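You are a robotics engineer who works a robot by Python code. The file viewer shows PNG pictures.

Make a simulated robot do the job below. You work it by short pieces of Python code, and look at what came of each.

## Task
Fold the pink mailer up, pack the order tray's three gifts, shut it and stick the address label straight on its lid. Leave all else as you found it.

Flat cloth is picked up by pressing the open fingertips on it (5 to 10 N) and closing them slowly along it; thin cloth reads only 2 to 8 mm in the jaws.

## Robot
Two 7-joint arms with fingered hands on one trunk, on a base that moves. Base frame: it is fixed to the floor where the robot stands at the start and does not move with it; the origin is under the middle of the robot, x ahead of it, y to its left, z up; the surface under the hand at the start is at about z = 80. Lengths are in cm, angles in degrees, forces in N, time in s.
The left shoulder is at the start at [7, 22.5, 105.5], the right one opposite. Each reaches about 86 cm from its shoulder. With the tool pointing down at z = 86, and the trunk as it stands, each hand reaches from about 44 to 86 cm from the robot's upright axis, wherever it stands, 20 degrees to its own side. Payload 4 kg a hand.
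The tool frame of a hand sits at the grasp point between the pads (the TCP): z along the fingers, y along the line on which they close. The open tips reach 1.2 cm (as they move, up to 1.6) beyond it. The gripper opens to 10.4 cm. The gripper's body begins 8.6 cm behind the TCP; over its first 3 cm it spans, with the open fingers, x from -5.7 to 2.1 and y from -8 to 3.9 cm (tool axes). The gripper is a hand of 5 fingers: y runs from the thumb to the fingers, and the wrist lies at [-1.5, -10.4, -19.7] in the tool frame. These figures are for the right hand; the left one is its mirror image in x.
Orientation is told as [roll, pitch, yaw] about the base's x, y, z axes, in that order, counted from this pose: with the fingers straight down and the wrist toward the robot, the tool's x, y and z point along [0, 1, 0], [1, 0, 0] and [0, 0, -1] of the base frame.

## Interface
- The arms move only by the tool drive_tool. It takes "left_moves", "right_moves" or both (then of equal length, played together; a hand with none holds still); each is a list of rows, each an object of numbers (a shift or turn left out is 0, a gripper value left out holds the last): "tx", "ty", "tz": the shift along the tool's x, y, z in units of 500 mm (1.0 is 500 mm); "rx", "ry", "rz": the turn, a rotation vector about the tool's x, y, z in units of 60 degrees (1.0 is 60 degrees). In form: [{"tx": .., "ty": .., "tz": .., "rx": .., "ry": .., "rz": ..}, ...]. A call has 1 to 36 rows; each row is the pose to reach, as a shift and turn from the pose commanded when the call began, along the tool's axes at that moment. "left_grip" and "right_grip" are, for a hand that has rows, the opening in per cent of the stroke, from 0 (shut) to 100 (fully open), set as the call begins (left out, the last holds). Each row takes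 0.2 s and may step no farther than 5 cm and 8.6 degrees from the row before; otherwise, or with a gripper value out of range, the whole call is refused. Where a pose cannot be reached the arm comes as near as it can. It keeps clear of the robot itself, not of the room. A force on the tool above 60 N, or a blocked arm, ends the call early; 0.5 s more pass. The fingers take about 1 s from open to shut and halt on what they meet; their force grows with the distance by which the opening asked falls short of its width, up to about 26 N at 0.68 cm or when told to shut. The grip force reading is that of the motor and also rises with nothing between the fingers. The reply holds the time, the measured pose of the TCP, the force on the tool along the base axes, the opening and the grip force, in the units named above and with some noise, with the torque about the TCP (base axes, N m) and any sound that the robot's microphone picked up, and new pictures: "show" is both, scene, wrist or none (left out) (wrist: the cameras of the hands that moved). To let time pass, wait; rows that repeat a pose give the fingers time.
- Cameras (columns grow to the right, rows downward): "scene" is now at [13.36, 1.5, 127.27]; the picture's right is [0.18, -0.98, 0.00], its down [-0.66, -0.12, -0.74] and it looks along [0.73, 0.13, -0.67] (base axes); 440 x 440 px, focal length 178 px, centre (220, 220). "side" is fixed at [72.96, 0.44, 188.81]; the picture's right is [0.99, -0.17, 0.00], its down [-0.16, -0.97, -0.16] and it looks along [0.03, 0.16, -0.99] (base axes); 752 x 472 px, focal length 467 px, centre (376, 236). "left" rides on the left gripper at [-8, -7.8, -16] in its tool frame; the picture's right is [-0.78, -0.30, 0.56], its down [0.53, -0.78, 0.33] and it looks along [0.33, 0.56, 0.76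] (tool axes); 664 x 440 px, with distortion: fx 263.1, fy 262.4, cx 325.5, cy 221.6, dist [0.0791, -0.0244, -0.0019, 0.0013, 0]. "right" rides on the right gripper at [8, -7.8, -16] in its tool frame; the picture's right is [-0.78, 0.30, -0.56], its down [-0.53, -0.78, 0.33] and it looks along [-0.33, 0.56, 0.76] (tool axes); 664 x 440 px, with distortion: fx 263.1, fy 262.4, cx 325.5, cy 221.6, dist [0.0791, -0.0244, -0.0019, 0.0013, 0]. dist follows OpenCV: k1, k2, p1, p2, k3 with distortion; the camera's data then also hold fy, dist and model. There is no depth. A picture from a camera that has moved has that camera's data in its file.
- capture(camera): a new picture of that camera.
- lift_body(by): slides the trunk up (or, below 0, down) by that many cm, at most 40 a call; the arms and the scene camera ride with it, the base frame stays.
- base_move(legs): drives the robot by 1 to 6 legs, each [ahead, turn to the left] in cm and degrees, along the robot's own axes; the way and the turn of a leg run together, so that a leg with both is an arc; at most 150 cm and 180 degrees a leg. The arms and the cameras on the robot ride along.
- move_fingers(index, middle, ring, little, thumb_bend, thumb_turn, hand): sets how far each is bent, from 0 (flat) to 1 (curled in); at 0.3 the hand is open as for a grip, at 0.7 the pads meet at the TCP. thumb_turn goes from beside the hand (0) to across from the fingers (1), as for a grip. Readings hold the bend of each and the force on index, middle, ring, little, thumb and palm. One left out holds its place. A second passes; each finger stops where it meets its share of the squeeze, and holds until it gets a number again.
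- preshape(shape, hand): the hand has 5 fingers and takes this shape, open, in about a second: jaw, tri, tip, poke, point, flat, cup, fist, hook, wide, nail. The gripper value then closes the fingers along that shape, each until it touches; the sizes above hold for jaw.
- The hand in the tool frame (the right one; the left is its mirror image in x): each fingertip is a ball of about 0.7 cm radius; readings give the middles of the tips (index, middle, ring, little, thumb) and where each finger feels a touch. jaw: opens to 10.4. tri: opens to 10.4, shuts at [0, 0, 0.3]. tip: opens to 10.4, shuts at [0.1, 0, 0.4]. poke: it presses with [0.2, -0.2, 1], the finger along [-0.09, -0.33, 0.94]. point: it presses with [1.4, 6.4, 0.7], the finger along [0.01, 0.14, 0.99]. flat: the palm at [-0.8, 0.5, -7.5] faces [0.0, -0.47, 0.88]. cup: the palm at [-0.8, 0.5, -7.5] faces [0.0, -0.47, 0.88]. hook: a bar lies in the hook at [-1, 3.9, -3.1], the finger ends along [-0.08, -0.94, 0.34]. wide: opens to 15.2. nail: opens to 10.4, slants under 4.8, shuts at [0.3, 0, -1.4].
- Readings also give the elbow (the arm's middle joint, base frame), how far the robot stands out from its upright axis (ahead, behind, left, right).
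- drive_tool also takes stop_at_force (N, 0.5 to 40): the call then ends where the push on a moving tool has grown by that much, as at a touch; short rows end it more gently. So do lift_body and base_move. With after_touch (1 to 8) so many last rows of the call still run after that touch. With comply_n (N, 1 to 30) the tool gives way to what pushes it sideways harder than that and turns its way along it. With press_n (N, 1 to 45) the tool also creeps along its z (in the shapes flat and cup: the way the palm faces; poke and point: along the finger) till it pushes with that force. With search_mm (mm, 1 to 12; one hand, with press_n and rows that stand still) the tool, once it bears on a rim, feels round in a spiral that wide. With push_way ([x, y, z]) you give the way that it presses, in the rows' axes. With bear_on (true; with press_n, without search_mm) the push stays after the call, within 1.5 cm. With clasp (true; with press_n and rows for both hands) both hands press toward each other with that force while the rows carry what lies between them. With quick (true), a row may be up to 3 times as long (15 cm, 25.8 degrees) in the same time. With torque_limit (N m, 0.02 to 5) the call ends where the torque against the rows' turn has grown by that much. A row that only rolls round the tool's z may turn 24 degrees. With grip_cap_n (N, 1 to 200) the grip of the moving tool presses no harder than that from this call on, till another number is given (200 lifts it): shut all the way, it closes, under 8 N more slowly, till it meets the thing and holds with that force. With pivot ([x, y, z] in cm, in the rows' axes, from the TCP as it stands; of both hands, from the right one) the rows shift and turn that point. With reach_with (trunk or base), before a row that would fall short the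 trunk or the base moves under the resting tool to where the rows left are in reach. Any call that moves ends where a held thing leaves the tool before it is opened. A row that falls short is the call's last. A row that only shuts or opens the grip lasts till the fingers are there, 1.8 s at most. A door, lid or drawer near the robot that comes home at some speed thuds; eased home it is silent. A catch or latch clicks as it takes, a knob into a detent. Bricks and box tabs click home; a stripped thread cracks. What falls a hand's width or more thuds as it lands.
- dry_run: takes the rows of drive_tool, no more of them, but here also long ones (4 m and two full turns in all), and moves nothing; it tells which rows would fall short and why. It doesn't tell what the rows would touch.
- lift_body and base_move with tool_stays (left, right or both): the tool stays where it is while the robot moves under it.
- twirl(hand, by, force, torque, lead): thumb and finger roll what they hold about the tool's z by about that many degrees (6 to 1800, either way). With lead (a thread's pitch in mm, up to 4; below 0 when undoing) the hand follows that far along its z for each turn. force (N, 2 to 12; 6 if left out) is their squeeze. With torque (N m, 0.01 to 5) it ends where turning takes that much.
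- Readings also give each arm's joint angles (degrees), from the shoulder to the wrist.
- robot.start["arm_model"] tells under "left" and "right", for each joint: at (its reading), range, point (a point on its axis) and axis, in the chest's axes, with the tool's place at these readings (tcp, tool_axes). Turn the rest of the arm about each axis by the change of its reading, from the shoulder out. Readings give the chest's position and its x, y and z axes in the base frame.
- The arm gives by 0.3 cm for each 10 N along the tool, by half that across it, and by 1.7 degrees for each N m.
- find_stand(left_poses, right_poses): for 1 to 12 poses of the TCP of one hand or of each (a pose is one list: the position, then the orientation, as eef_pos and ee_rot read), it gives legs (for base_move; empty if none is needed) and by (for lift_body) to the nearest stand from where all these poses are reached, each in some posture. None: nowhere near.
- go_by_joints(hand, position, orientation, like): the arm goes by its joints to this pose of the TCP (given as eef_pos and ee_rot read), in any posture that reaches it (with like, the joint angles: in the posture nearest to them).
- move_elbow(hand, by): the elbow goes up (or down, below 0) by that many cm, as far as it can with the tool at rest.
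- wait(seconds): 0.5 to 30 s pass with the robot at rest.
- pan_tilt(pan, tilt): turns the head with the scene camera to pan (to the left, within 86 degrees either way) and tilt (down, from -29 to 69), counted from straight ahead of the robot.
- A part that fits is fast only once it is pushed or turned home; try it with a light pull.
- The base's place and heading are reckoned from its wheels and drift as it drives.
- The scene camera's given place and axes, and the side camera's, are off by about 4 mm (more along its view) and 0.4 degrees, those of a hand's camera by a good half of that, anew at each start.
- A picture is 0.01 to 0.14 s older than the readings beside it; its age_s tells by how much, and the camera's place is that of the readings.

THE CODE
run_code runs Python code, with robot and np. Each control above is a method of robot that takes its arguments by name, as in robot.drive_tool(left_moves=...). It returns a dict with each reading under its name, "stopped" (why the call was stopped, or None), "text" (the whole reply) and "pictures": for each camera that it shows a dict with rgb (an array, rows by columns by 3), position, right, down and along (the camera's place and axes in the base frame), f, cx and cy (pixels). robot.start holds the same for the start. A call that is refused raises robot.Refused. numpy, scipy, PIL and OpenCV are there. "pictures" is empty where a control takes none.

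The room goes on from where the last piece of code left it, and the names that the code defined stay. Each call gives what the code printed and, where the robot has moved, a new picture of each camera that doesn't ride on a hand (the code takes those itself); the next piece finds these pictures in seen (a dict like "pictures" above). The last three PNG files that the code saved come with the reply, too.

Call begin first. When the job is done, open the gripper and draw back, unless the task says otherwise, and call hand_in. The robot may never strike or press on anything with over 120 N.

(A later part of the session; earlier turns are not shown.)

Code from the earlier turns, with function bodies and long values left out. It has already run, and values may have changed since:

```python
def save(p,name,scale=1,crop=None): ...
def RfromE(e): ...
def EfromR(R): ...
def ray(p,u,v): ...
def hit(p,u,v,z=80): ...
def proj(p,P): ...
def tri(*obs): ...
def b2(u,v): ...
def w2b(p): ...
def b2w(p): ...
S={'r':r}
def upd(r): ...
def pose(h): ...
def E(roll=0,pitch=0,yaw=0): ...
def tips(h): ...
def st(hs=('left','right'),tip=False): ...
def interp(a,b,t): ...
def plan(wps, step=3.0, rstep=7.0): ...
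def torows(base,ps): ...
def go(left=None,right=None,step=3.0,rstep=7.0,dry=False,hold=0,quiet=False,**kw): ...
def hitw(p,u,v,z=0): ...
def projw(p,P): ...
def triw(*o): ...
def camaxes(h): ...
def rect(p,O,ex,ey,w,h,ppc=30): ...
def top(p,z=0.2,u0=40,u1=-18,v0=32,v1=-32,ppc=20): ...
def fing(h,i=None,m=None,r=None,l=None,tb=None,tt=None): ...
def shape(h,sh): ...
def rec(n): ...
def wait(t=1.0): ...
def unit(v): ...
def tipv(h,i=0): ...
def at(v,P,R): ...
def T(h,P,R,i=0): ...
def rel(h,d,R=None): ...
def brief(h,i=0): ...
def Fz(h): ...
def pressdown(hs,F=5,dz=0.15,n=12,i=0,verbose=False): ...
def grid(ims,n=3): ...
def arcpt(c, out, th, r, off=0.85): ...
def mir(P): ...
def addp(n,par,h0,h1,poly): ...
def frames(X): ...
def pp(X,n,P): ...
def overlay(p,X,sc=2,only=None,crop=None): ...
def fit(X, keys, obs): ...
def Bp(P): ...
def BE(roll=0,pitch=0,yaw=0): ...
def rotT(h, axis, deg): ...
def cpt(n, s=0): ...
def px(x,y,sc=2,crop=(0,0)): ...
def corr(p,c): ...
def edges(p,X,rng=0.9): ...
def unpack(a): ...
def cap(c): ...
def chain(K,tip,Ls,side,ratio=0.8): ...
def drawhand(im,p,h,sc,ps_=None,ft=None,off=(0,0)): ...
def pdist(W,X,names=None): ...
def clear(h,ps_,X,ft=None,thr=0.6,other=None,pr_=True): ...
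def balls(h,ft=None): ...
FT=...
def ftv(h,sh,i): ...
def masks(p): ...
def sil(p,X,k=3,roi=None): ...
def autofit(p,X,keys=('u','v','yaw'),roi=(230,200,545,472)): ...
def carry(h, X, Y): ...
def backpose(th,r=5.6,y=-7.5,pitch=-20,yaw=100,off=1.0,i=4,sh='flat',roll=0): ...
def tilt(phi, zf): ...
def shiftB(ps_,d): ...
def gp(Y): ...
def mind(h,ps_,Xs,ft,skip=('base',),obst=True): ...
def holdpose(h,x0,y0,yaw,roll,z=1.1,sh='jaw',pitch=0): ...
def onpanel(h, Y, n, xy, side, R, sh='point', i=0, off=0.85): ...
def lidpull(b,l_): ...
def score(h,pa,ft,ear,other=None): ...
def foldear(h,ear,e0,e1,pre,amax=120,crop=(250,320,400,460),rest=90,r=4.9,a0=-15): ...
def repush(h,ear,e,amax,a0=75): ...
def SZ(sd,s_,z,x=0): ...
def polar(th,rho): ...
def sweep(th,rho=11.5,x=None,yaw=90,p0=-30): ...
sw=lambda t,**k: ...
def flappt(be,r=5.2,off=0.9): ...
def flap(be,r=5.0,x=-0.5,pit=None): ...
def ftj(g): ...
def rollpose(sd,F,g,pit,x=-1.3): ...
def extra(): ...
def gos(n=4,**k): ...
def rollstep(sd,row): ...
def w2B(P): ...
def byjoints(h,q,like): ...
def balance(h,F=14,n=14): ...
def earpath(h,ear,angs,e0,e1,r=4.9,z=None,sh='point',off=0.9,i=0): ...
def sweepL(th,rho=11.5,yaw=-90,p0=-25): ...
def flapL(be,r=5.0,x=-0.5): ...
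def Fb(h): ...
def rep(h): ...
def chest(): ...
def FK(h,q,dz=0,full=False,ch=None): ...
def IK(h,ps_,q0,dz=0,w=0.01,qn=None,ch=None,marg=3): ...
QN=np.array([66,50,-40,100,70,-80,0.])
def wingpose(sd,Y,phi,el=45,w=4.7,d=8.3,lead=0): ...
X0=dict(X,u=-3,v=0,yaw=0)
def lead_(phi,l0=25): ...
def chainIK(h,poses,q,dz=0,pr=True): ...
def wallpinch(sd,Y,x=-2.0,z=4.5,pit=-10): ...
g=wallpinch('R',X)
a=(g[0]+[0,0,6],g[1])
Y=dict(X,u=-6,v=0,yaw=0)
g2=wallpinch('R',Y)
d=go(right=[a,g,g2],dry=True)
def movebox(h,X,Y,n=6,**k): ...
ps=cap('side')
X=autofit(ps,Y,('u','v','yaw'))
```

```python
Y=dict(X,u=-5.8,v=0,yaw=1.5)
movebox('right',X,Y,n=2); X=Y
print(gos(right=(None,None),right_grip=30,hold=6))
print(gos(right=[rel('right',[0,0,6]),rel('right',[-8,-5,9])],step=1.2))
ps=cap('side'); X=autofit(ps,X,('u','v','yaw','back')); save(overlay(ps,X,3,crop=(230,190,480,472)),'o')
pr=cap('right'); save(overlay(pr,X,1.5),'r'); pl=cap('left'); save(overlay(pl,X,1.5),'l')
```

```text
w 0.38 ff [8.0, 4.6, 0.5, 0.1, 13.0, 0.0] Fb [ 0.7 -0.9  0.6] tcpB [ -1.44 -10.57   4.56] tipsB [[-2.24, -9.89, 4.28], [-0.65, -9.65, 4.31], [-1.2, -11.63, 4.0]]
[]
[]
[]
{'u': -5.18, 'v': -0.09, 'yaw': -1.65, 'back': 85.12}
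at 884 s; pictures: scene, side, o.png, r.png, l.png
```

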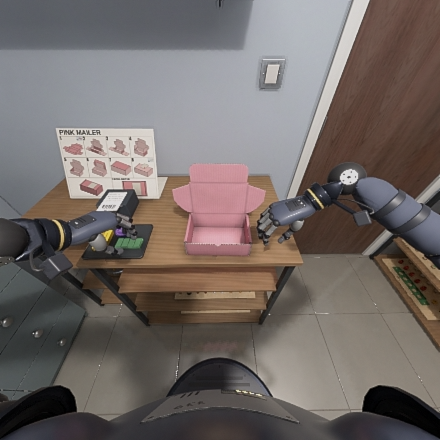

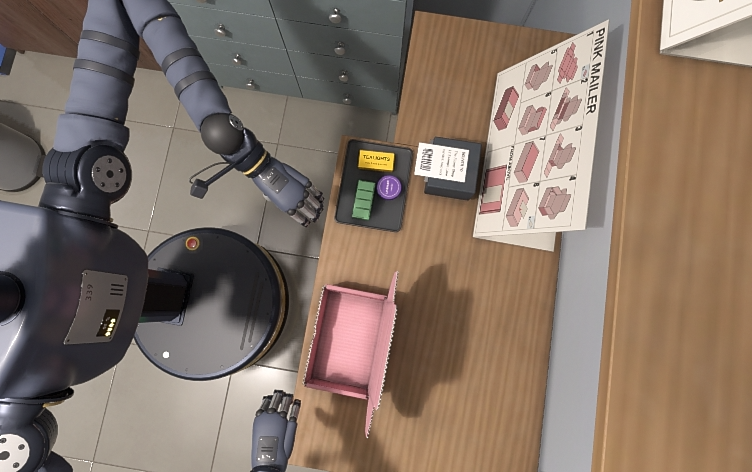

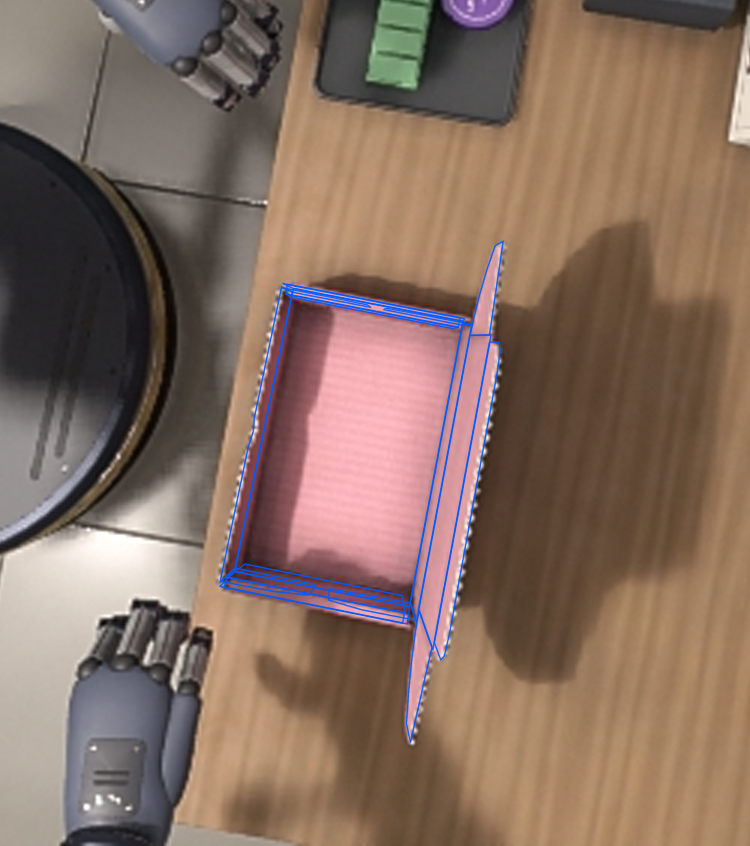

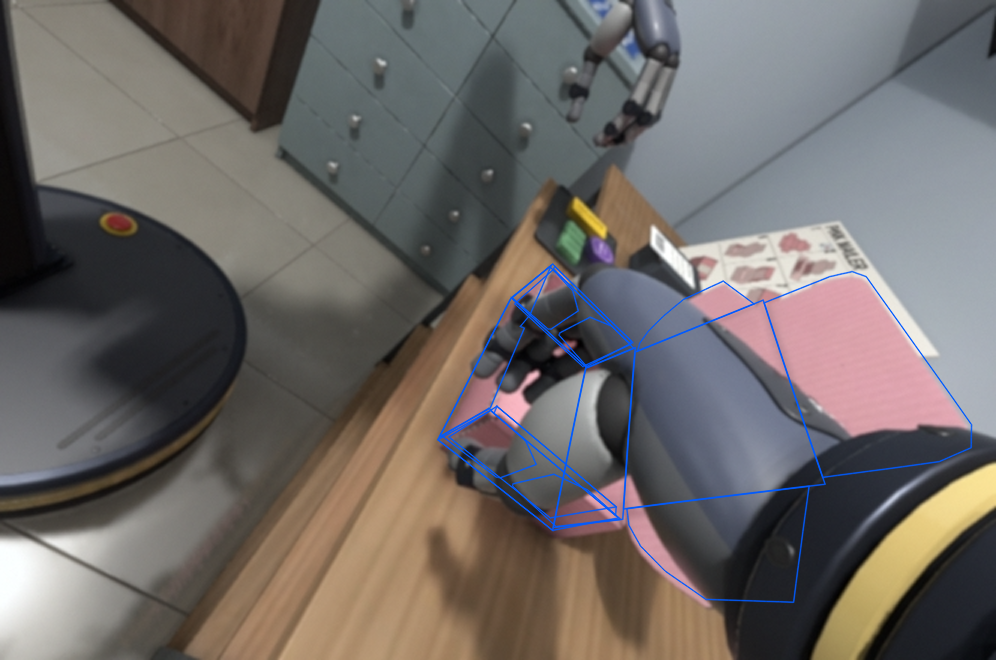

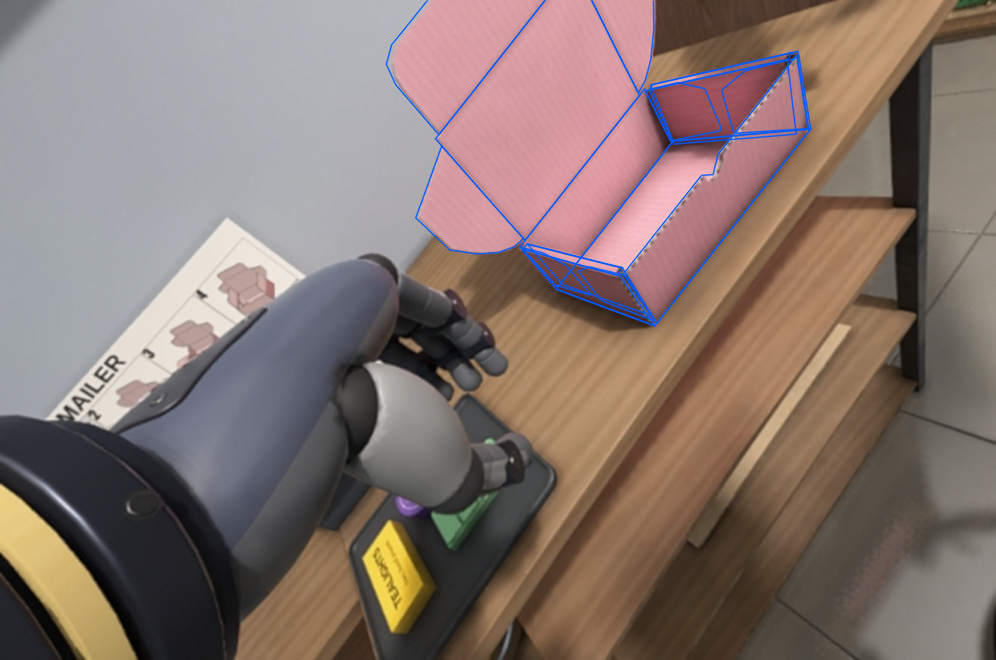

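```python
X['front']=88.5
def wpath(sd,X,phis,el=lambda p:30,**k): return [wingpose(sd,X,p,el(p),lead=lead_(p),**k) for p in phis]
for (x0,y0,yw,pit) in ((-1.5,-3.6,88,-0.5),(-1.0,-3.6,70,-0.5)):
    hp=holdpose('right',x0,y0,yw,-3,pitch=pit,sh='jaw50'); print(x0,y0,yw); clear('right',hp,X,FT['jaw50'],thr=1.0)
    for phi in (90,110,125,135):
        print('  ',phi,end=' '); clear('left',wingpose('L',X,phi,30),dict(X,wingL=phi),ftj(3),thr=2.5,other=(hp,FT['jaw50']))
# approach of the wing
p0=wingpose('L',X,0,30,lead=25)
for back in (0,2,4,7):
    print(back,end=' '); clear('left',(p0[0]-p0[1][:,2]*back,p0[1]),X,ftj(40),thr=2.0)
a0=(p0[0]-p0[1][:,2]*6,p0[1])
mid=[(np.array([-10,22,22.]),wingpose('L',X,90,30)[1]),(np.array([-3,22,21.]),wingpose('L',X,55,30)[1]),a0]
d=go(left=mid+[p0]+wpath('L',X,range(10,136,5)),dry=True)
chainIK('left',mid+[p0],np.array(S['r']['left_joint angles']))
for m in mid+[p0]:
    q,e=IK('left',m,[60,45,-50,80,120,-70,-130]); print(FK('left',q,full=True)[2][[3,5]].round(0).tolist())
```

```text
-1.5 -3.6 88
base:idx3+0.0,th3+0.1,mid3+0.1,ring3+0.6  spineR:th1+0.8  innerR:th1+0.7  table:idx3+0.3,th3+0.4,mid3+0.5,ring3+1.0
   90 wingL:idx3+0.0,mid3+0.0,th3+0.1,ring3+0.1
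   110 lid:ring3+2.0,ring2+2.0,lit3+2.4  tuck:lit3+2.5  wingL:idx3+0.0,mid3+0.0,th3+0.1,ring3+0.1
   125 lid:ring3+0.9,ring2+0.9,lit2+1.4,lit3+1.4  tuck:lit3+1.4,lit2+1.4,ring2+1.5,ring3+1.6  wingL:idx3+0.0,mid3+0.0,th3+0.1,ring3+0.1
   135 lid:ring3+0.0,ring2+0.0,ring1+0.4,lit3+0.5  tuck:lit3+0.5,lit2+0.5,ring2+0.5,ring1+0.5  wingL:idx3+0.0,mid3+0.0,th3+0.1,ring3+0.1
-1.0 -3.6 70
base:idx3+0.0,th3+0.1,mid3+0.1,ring3+0.6  table:idx3+0.3,th3+0.4,mid3+0.5,ring3+1.0
   90 wingL:idx3+0.0,mid3+0.0,th3+0.1,ring3+0.1
   110 lid:ring3+2.0,ring2+2.0,lit3+2.4  tuck:lit3+2.5  wingL:idx3+0.0,mid3+0.0,th3+0.1,ring3+0.1
   125 lid:ring3+0.9,ring2+0.9,lit2+1.4,lit3+1.4  tuck:lit3+1.4,lit2+1.4,ring2+1.5,ring3+1.6  wingL:idx3+0.0,mid3+0.0,th3+0.1,ring3+0.1
   135 lid:ring3+0.0,ring2+0.0,ring1+0.4,lit3+0.5  tuck:lit3+0.5,lit2+0.5,ring2+0.5,ring1+0.5  wingL:idx3+0.0,mid3+0.0,th3+0.1,ring3+0.1  OTHER:cam+2.5
0 wingL:ring3+1.3,mid3+1.5,th3+1.6,idx3+1.8
2 wingL:th3+1.3
4 clear
7 clear
every row is in reach
left fingertips at the last pose, as now bent (base frame): [[72.2, -2.3, 95.0], [73.0, -2.0, 96.3], [73.6, -1.9, 97.9], [73.6, -2.3, 99.7], [70.5, 1.8, 95.7]]
    (0.4, [37, 79, -27, 134, 81, -41, -56])
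    (0.2, [46, 52, -22, 95, 116, -78, -115])
    (0.3, [66, 31, -31, 52, 116, -111, -144])
    (0.0, [66, 25, -34, 46, 113, -108, -148])
[[-46.0, 55.0, 29.0], [-25.0, 33.0, 35.0]]
[[-37.0, 51.0, 24.0], [-9.0, 40.0, 33.0]]
[[-25.0, 40.0, 24.0], [5.0, 38.0, 30.0]]
[[-24.0, 37.0, 23.0], [7.0, 33.0, 27.0]]
at 884 s; pictures: scene, side
```

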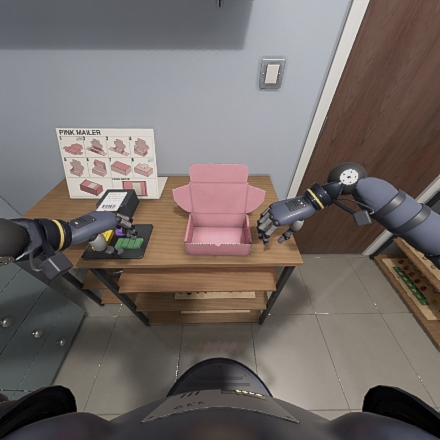

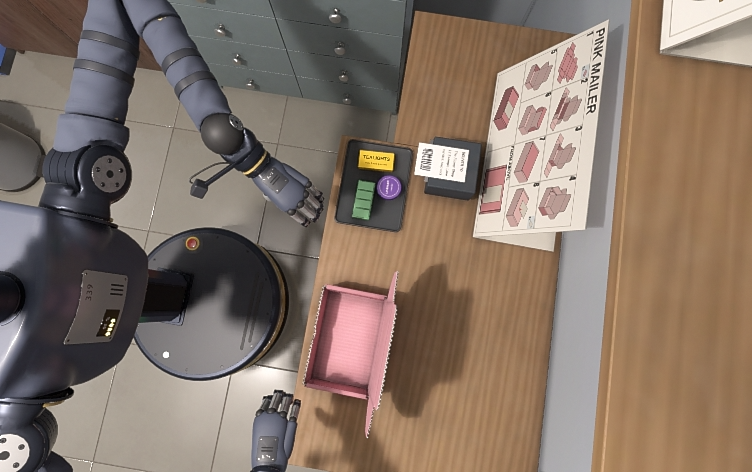

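```python
hp=holdpose('right',-1.2,-3.0,85,-3,pitch=-0.5,sh='jaw50'); clear('right',hp,X,FT['jaw50'],thr=0.5)
up=(hp[0]+[0,0,9],hp[1]); d=go(right=[rel('right',[0,0,2]),up,hp],dry=True); assert 'every row' in d['text']
gos(right=[rel('right',[0,0,2]),up],right_grip=50,step=2)
gos(right=(hp[0]+[0,0,0.7],hp[1]),step=1.0,hold=2)
pressdown('right',6,dz=0.2); balance('right',19)
print(gos(left=mid,left_grip=40,step=2,rstep=6,hold=1)); st('left')
ps=cap('side'); save(overlay(ps,X,3,crop=(230,150,480,472)),'o')
pl=cap('left'); save(overlay(pl,X,1.5),'l')
```

```text
base:idx3+0.0,th3+0.1,mid3+0.1  table:idx3+0.3,th3+0.4,mid3+0.5
every row is in reach
right fingertips at the last pose, as now bent (base frame): [[63.4, -5.0, 80.9], [65.0, -5.6, 81.0], [66.4, -6.3, 81.5], [67.9, -6.8, 82.8], [62.0, -9.4, 81.0]]
right tcp [-6.03 -2.91  1.45] tip [-6.12  0.45  1.05] bend [0.5, 0.5, 0.5, 0.5, 0.5, 1.0] ff [1.2, 0.0, 0.0, 0.0, 7.6, 0.0] F [0.8 0.5 9.4] 
right tcp [-6.05 -2.84  1.44] tip [-6.31  0.41  1.13] bend [0.5, 0.5, 0.5, 0.5, 0.5, 1.0] ff [10.8, 0.0, 0.0, 0.0, 5.8, 0.0] F [-1.1 -1.2 16.8] 
[]
  > left joints allow a turn about the tool's z of: [30.0, -130.0]
left p [ 1.49 19.22 18.73] e [  57.8   -4.3 -156.3] F [ 0.1 -0.5  0.2] w 4.1 gf 0.0 ff [0.0, 0.0, 0.1, 0.0, 0.1, 0.0] q [68, 31, -34, 50, 118, -112, -146] elb [-24.  38.  22.]
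at 903 s; pictures: scene, side, o.png, l.png
```

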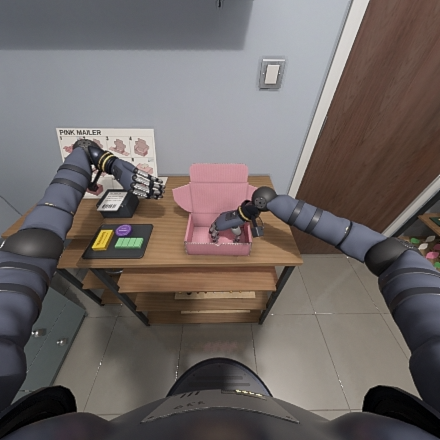

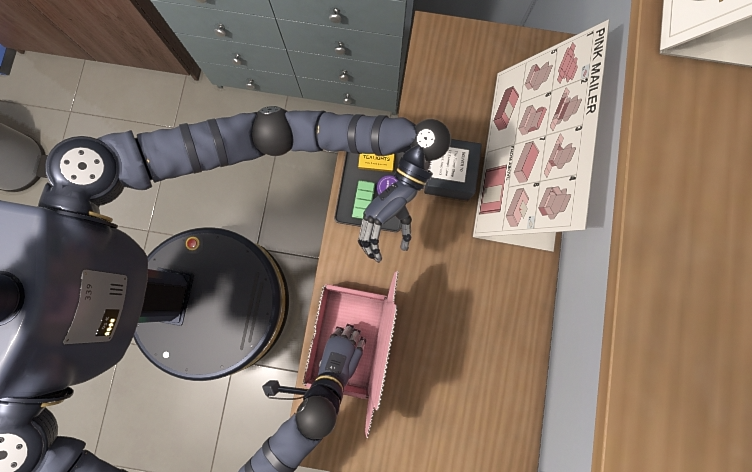

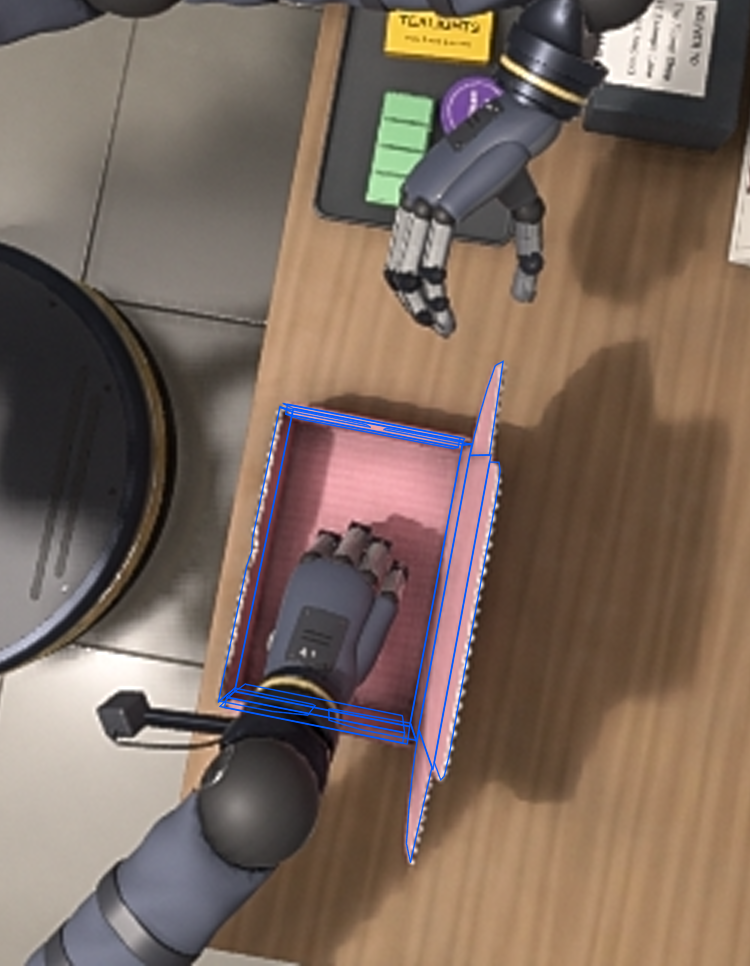

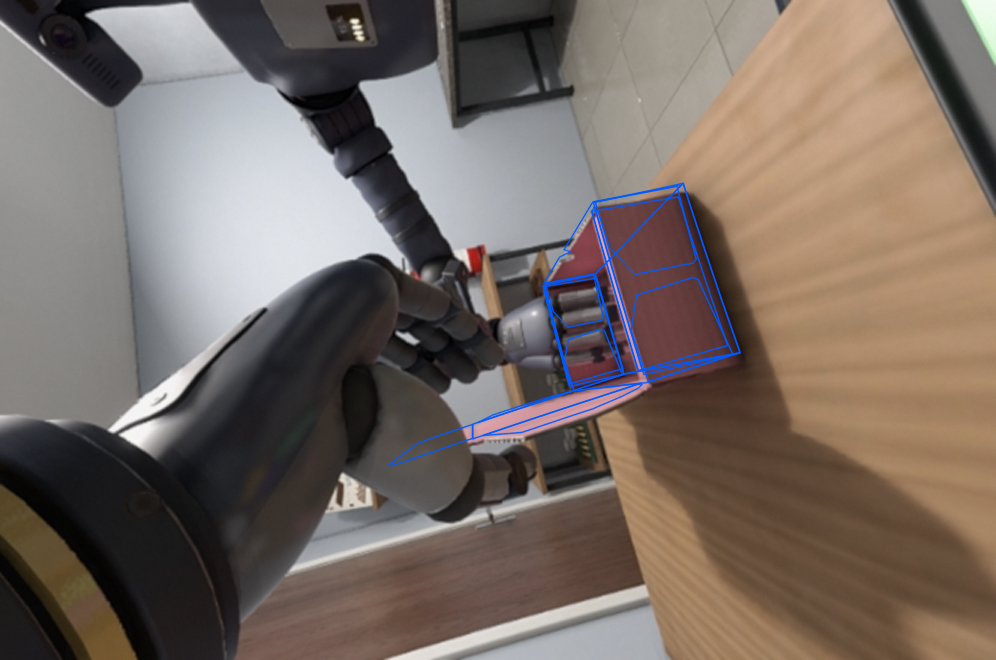

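```python
print(gos(left=p0,step=0.8,hold=1))
print(gos(left=(None,None),left_grip=0,grip_cap_n=18,hold=7)); rep('left')
ims=[]
for phi in (15,30,45,60):
    ex=gos(left=wpath('L',X,[phi-10,phi-5,phi]),step=0.4,rstep=2.5); print(phi,ex,end=' '); rep('left')
    if phi in(30,60): ims.append(overlay(cap('side'),dict(X,wingL=phi),4,only=['lid','wingL','base','tuck','back'],crop=(295,250,420,440)))
    if S['r'].get('stopped'): break
rep('right'); save(np.hstack(ims),'o')
pl=cap('left'); save(overlay(pl,dict(X,wingL=phi),1.5),'l'); pr=cap('right'); save(overlay(pr,dict(X,wingL=phi),1.5),'r')
```

```text
[]
[]
w 0.0 ff [11.7, 2.0, 3.1, 0.1, 15.7, 0.1] Fb [-0.8 -1.   0.2] tcpB [ 7.79 14.65 15.71] tipsB [[7.66, 14.74, 14.91], [7.84, 13.71, 16.5], [8.93, 14.96, 15.44]]
15 [] w 0.0 ff [9.7, 2.6, 4.6, 0.0, 16.4, 0.0] Fb [-0.9 -1.4  1.8] tcpB [ 6.89 14.33 15.77] tipsB [[6.82, 14.33, 14.98], [7.11, 13.41, 16.56], [7.97, 14.83, 15.5]]
30 [] w 0.0 ff [7.4, 2.3, 6.6, 0.0, 15.6, 0.0] Fb [ 0.1 -2.1  2.3] tcpB [ 5.53 14.01 15.81] tipsB [[5.39, 13.96, 15.26], [5.89, 13.13, 16.58], [6.54, 14.71, 15.61]]
45 [] w 0.0 ff [7.7, 2.1, 5.3, 0.1, 15.2, 0.0] Fb [ 1.3 -0.1  0.7] tcpB [ 4.35 13.31 15.83] tipsB [[4.23, 13.24, 15.27], [4.86, 12.49, 16.59], [5.11, 14.05, 15.68]]
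60 [] w 0.0 ff [8.7, 1.8, 4.2, 0.0, 15.1, 0.1] Fb [-0.4  0.2  1. ] tcpB [ 3.79 12.26 16.08] tipsB [[3.67, 12.18, 15.53], [4.44, 11.53, 16.82], [4.41, 13.11, 15.92]]
w 5.2 ff [7.5, 0.1, 0.1, 0.0, 9.9, 0.1] Fb [-0.7 -0.2 16.9] tcpB [-0.73 -2.85  1.43] tipsB [[-1.05, 0.65, 1.01], [0.67, 0.24, 1.08], [-1.04, -6.21, 1.11]]
at 916 s; pictures: scene, side, o.png, l.png, r.png
```

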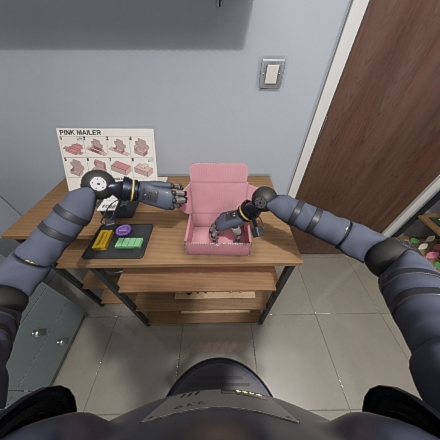

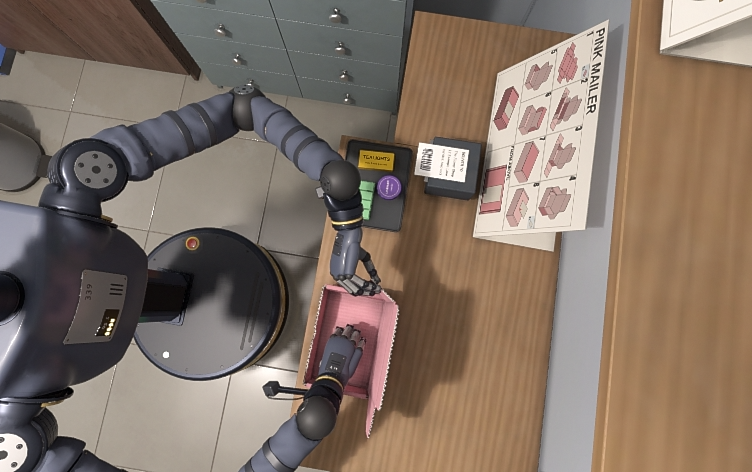

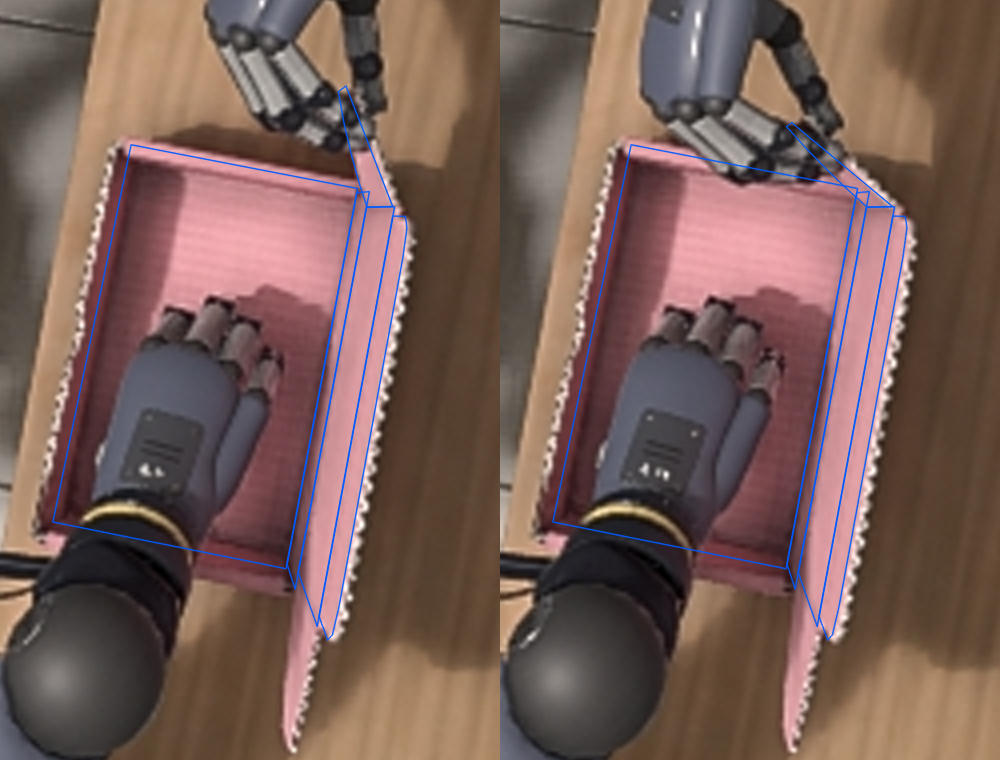

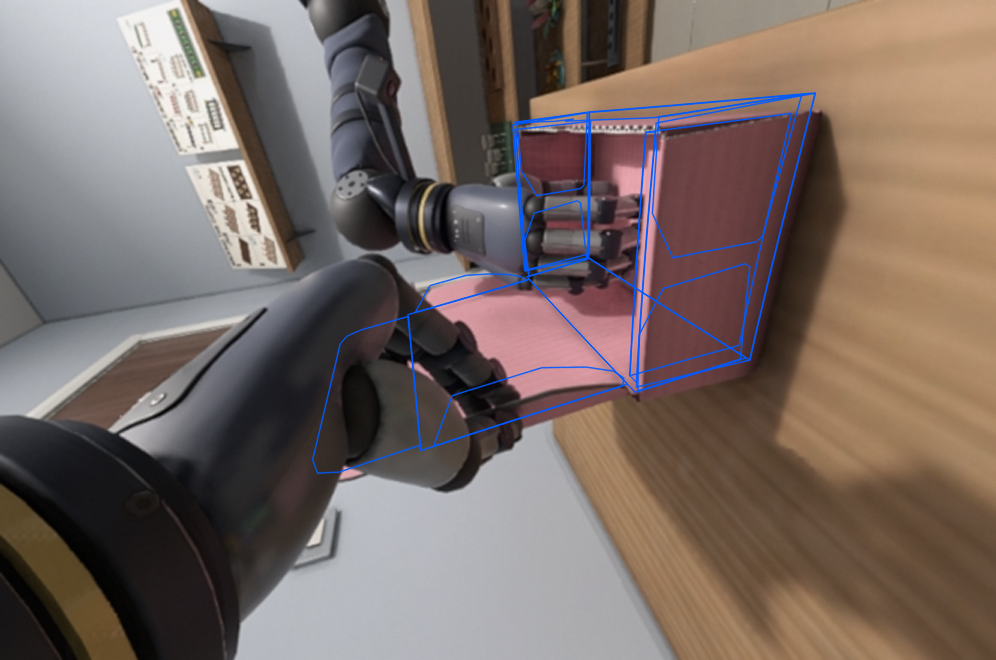

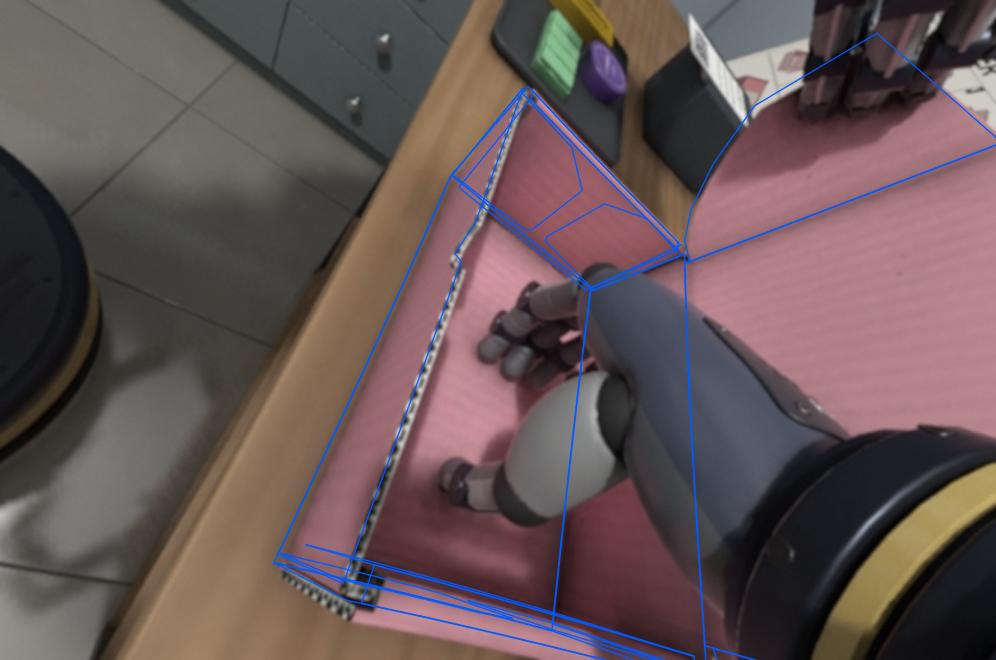

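```python
ims=[]
for phi in (75,90,105,120,134):
    ex=gos(left=wpath('L',X,[phi-10,phi-5,phi]),step=0.4,rstep=2.5); print(phi,ex,end=' '); rep('left')
    if phi in(105,134): ims.append(overlay(cap('side'),dict(X,wingL=phi),4,only=['lid','wingL','base','tuck','back'],crop=(295,250,420,440)))
    if S['r'].get('stopped'): break
rep('right'); save(np.hstack(ims),'o')
pl=cap('left'); save(overlay(pl,dict(X,wingL=phi),1.5),'l'); pr=cap('right'); save(overlay(pr,dict(X,wingL=phi),1.5),'r')
```

```text
75 [] w 0.0 ff [9.7, 1.7, 4.0, 0.0, 15.4, 0.0] Fb [-1.6  1.   1.3] tcpB [ 3.32 10.97 15.99] tipsB [[3.16, 10.78, 15.43], [4.09, 10.37, 16.72], [3.72, 11.99, 15.82]]
90 [] w 0.03 ff [9.6, 1.5, 3.8, 0.0, 15.1, 0.0] Fb [-2.   0.5  1.4] tcpB [ 3.1   9.65 15.96] tipsB [[3.16, 9.66, 15.44], [4.01, 9.24, 16.69], [3.34, 10.81, 15.86]]
105 [] w 0.0 ff [8.7, 1.8, 3.4, 0.1, 13.9, 0.0] Fb [-0.1  0.4 -0.7] tcpB [ 3.26  8.4  16.09] tipsB [[3.3, 8.43, 15.57], [4.22, 8.27, 16.67], [3.17, 9.58, 16.01]]
120 [] w 0.0 ff [9.0, 2.3, 3.8, 0.0, 14.7, 0.0] Fb [-2.3 -1.3  1.7] tcpB [ 3.73  7.36 15.88] tipsB [[3.76, 7.42, 15.36], [4.56, 7.46, 16.52], [3.34, 8.4, 15.93]]
134 [] w 0.0 ff [8.6, 2.2, 3.9, 0.0, 14.7, 0.0] Fb [ 0.1  0.  -0.6] tcpB [ 4.51  6.32 15.94] tipsB [[4.52, 6.39, 15.42], [5.46, 6.57, 16.59], [3.88, 7.23, 16.01]]
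w 5.17 ff [10.3, 0.0, 0.0, 0.0, 7.8, 0.1] Fb [-0.   0.1 17.6] tcpB [-0.91 -2.86  1.5 ] tipsB [[-1.11, 0.62, 1.07], [0.48, 0.24, 1.18], [-1.2, -6.22, 1.15]]
at 924 s; pictures: scene, side, o.png, l.png, r.png
```

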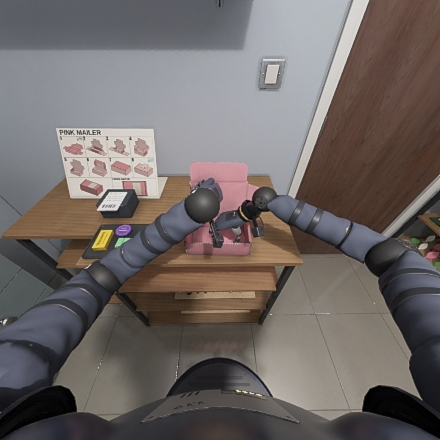

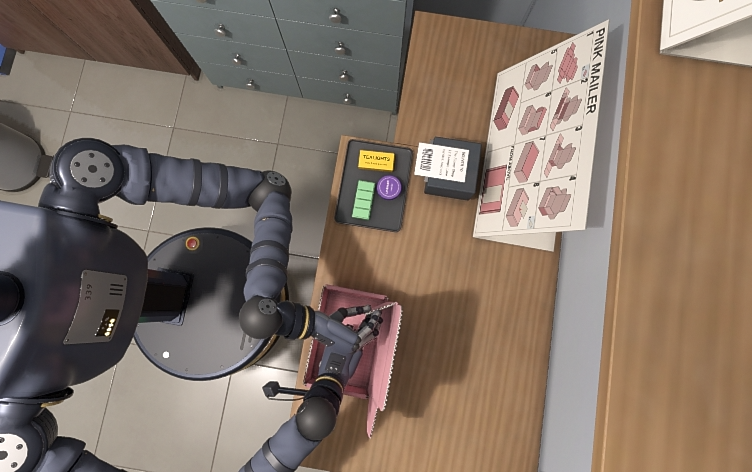

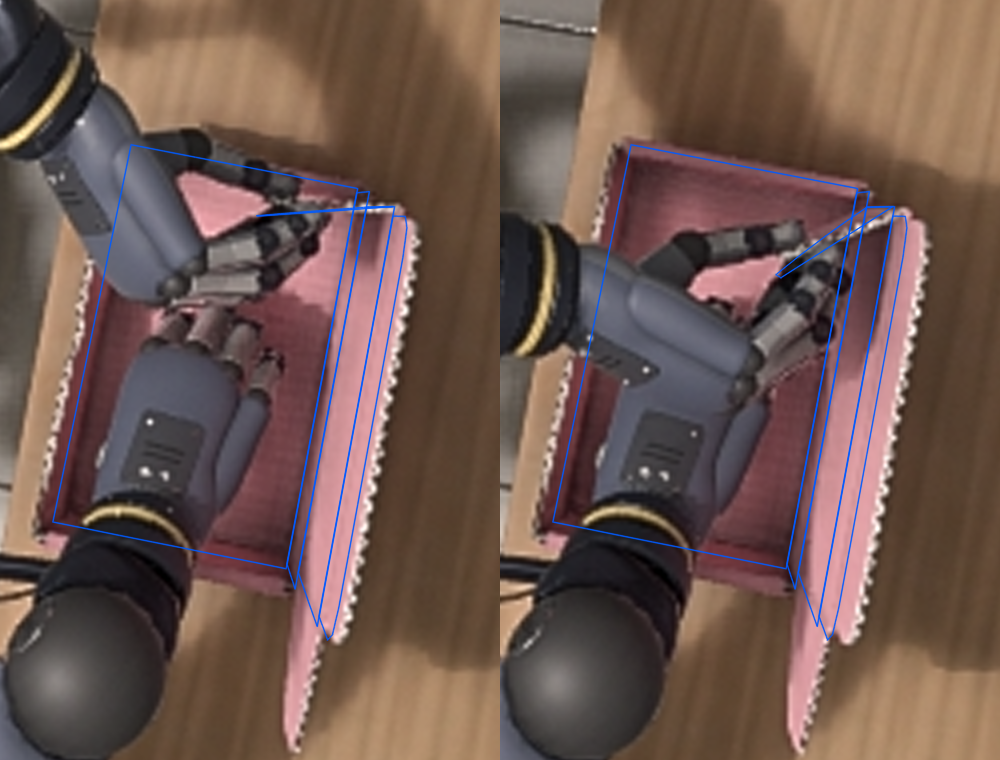

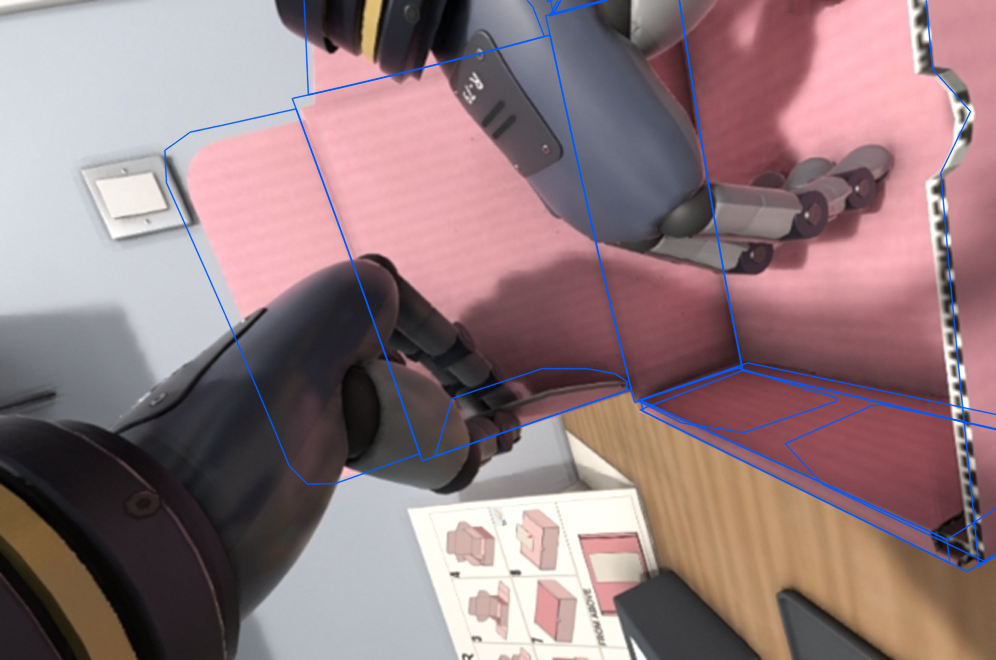

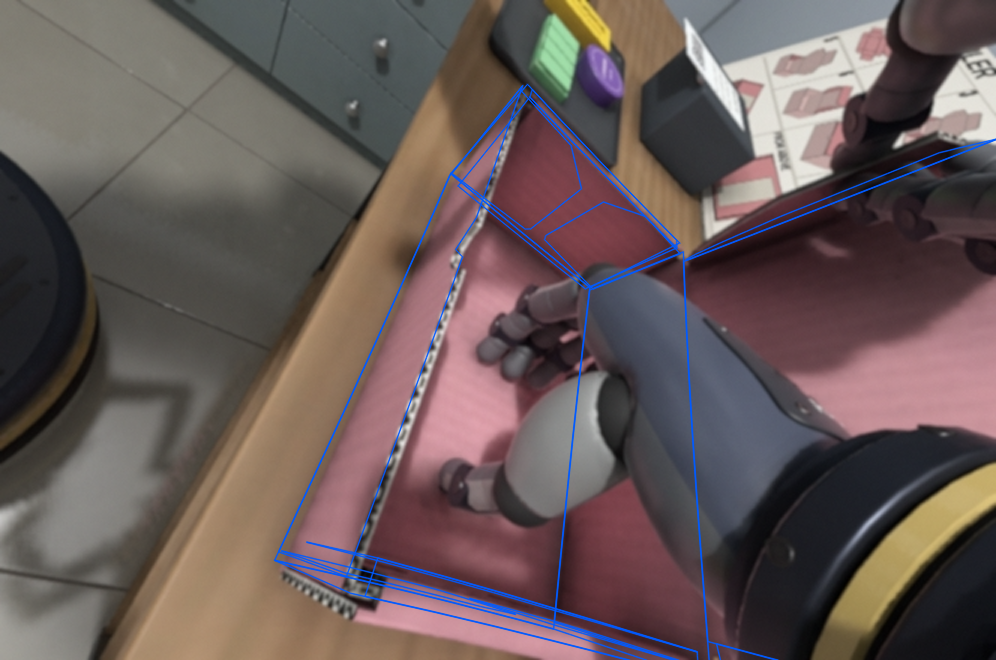

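```python
ex=gos(left=wpath('L',X,[125,118,112,106]),step=0.4,rstep=2.5); print(ex)
print(gos(left=(None,None),left_grip=35,hold=6)); rep('left')
P=pose('left'); print(gos(left=(P[0]-P[1][:,2]*7,P[1]),step=1.0,hold=1))
ps=cap('side'); pl=cap('left'); pr=cap('right')
Y=dict(X,wingL=95)
save(overlay(ps,Y,5,only=['lid','wingL','base','tuck','back'],crop=(295,250,420,440)),'o'); save(overlay(pl,Y,1.5),'l'); save(overlay(pr,Y,1.5),'r')
```

```text
[]
[]
w 3.68 ff [0.1, 0.0, 0.1, 0.0, 0.2, 0.0] Fb [-0.4  0.   0. ] tcpB [ 3.38  8.27 16.  ] tipsB [[4.04, 5.81, 15.29], [4.9, 6.06, 16.66], [2.92, 10.99, 15.88]]
[]
at 931 s; pictures: scene, side, o.png, l.png, r.png
```

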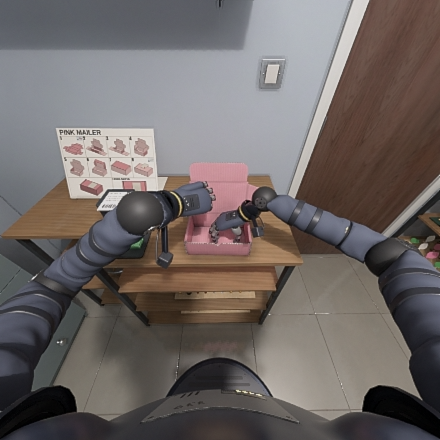

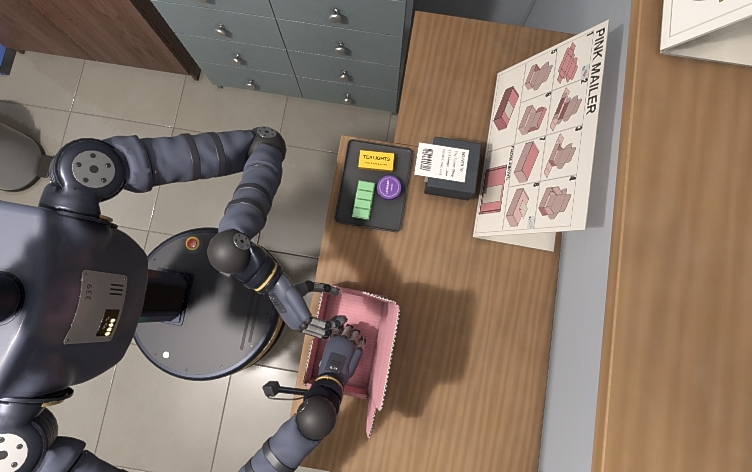

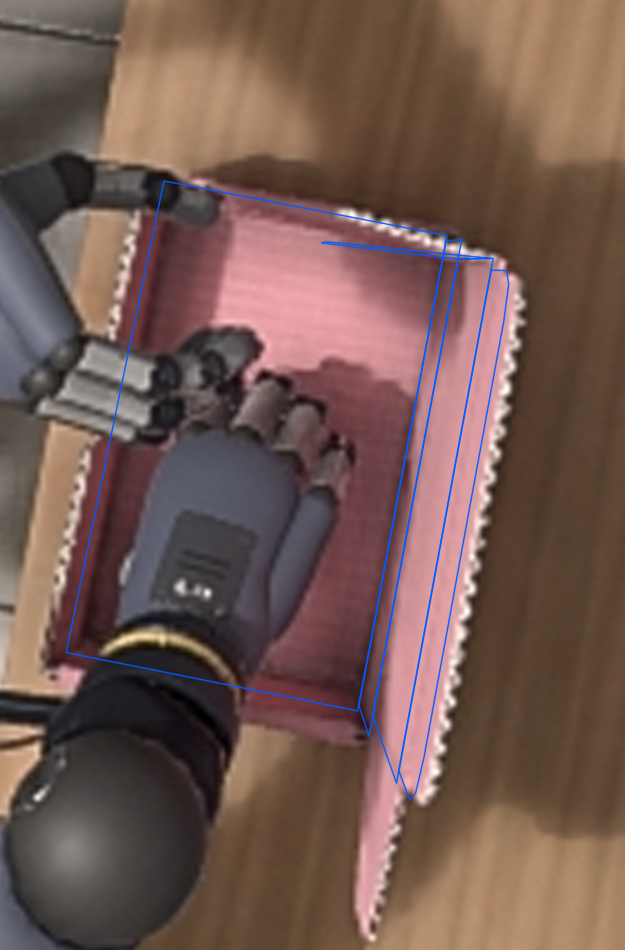

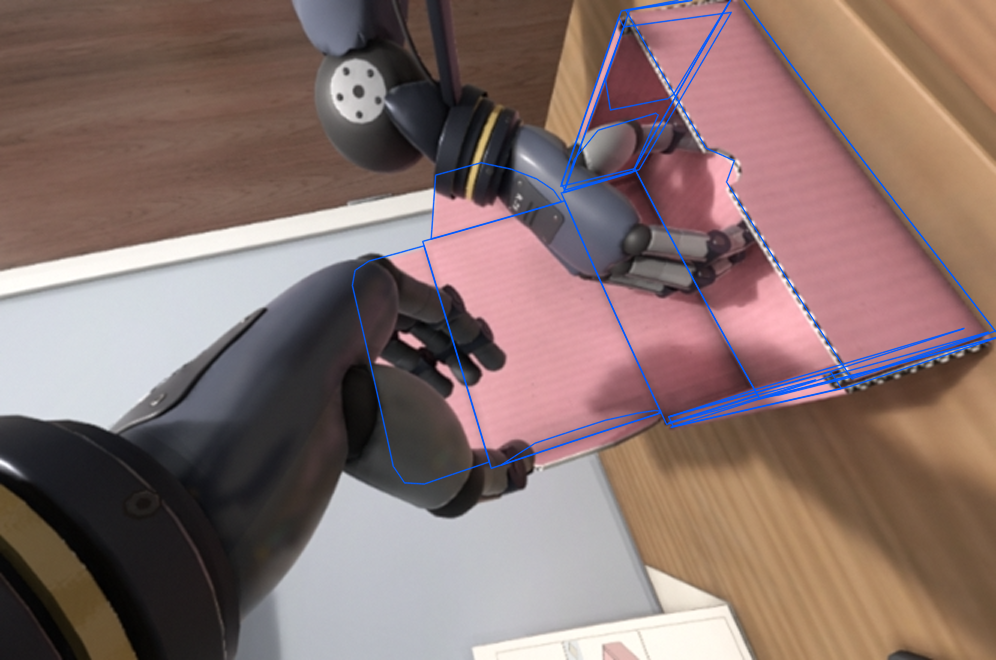

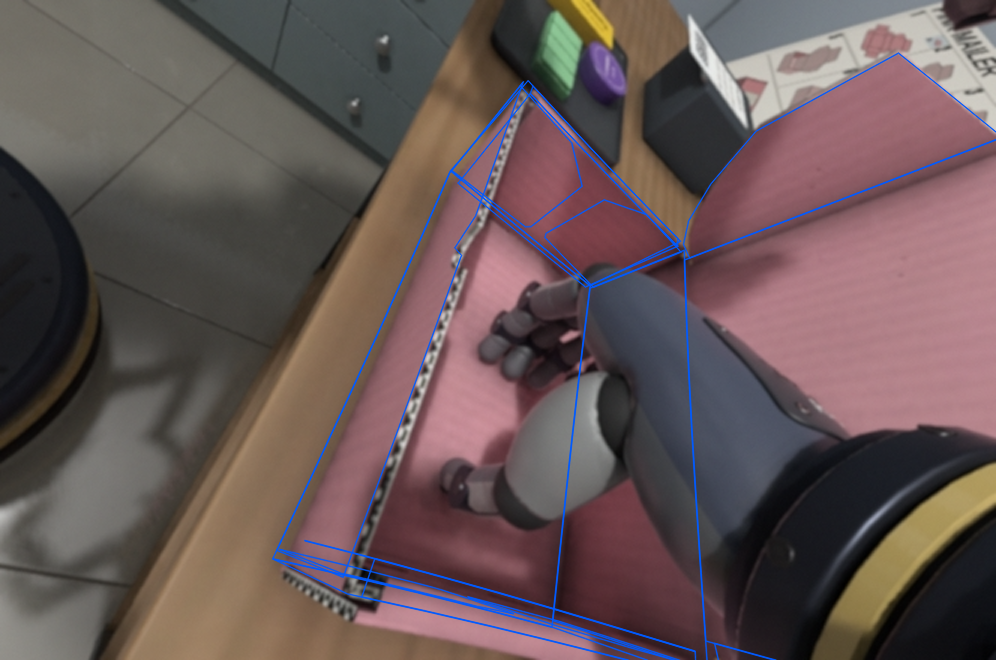

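```python
X=autofit(ps,dict(X,wingL=83),('back',))
def sqpose(sd,Y,s,g=29,el=35,d=8.0,gap=0.15,bis=17):
    h='left' if sd=='L' else 'right'; sg=1 if sd=='L' else -1
    M=frames(Y)['lid'][:3,:3]; up=M[:,0]; inw=-sg*M[:,1]; fw=M[:,2]; b=np.radians(bis); e=np.radians(el)
    y=-fw*np.cos(b)+inw*np.sin(b); z=(inw*np.cos(b)+fw*np.sin(b))*np.cos(e)-up*np.sin(e); R=np.stack([np.cross(y,z),y,z],1)
    f=ftj(g)[1]*[-sg,1,1]
    return at(f,pp(Y,'lid',[13.76+d,sg*(9.73-s),-0.85-gap]),R)
def wingangle(sd,Y,ps_,g):
    h='left' if sd=='L' else 'right'; n,C,r=balls(h,ftj(g)); W=C@ps_[1].T+ps_[0]; th=np.array([k.startswith('th') for k in n])
    for phi in range(175,40,-1):
        if (pdist(W[th],dict(Y,**{'wing'+sd:phi}),['wing'+sd])['wing'+sd]-r[th]).min()<0.0: return phi
hp=pose('right')
for s in (-1,0,1,2,3,4,4.5,5):
    P=sqpose('L',X,s); a=wingangle('L',X,P,29); print(s,a,end=' '); clear('left',P,dict(X,wingL=a or 83),ftj(29),thr=0.8,other=(hp,))
a1=sqpose('L',X,-4)
way=[(pose('left')[0]+[-5,8,2],pose('left')[1]),(np.array([-8,21,19.]),E(0,-10,-30)),a1]
d=go(left=way+[sqpose('L',X,s) for s in (0,2,5)],dry=True)
cur=pose('left')
for w_ in way:
    for t in (0.33,0.66,1): clear('left',interp(cur,w_,t),X,ftj(29),thr=1.5,other=(hp,))
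    cur=w_
```

```text
{'back': 84.0}
-1 75 lid:idx3-0.2,mid3+0.6  wingL:idx3-0.2,th3-0.0,mid3+0.6
0 91 lid:idx3-0.2,mid3+0.2  wingL:th3-0.0,mid3+0.2,idx3+0.3
1 107 lid:idx3-0.2,mid3+0.2,ring3+0.6  wingL:th3-0.0,mid3+0.6,ring3+0.6
2 122 lid:idx3-0.2,mid3+0.2,ring3+0.6  wingL:th3-0.0
3 134 lid:idx3-0.2,mid3+0.2,ring3+0.6  wingL:th3-0.0
4 143 lid:idx3-0.2,mid3+0.2,ring3+0.6  wingL:th3-0.0
4.5 146 lid:idx3-0.2,mid3+0.2,ring3+0.6  wingL:th3-0.1
5 149 lid:idx3-0.2,mid3+0.2,ring3+0.6,palm+0.7  tuck:palm+0.5  wingL:th3-0.1
left hand would fall short: row 4 (row 4: joint 4 at its end (1 is at the shoulder); short by 1.2 cm and 0.0 degrees; another posture of the arm reaches the last pose; with reach_with the robot looks for a place from which the rows are in reach)
left fingertips at the last pose, as now bent (base frame): [[74.9, -4.6, 96.5], [75.4, -3.8, 95.2], [76.0, -2.8, 93.9], [77.3, -1.5, 93.3], [71.1, -1.2, 96.6]]
clear
clear
clear
clear
clear
clear
clear
clear
clear
at 931 s; pictures: scene, side
```

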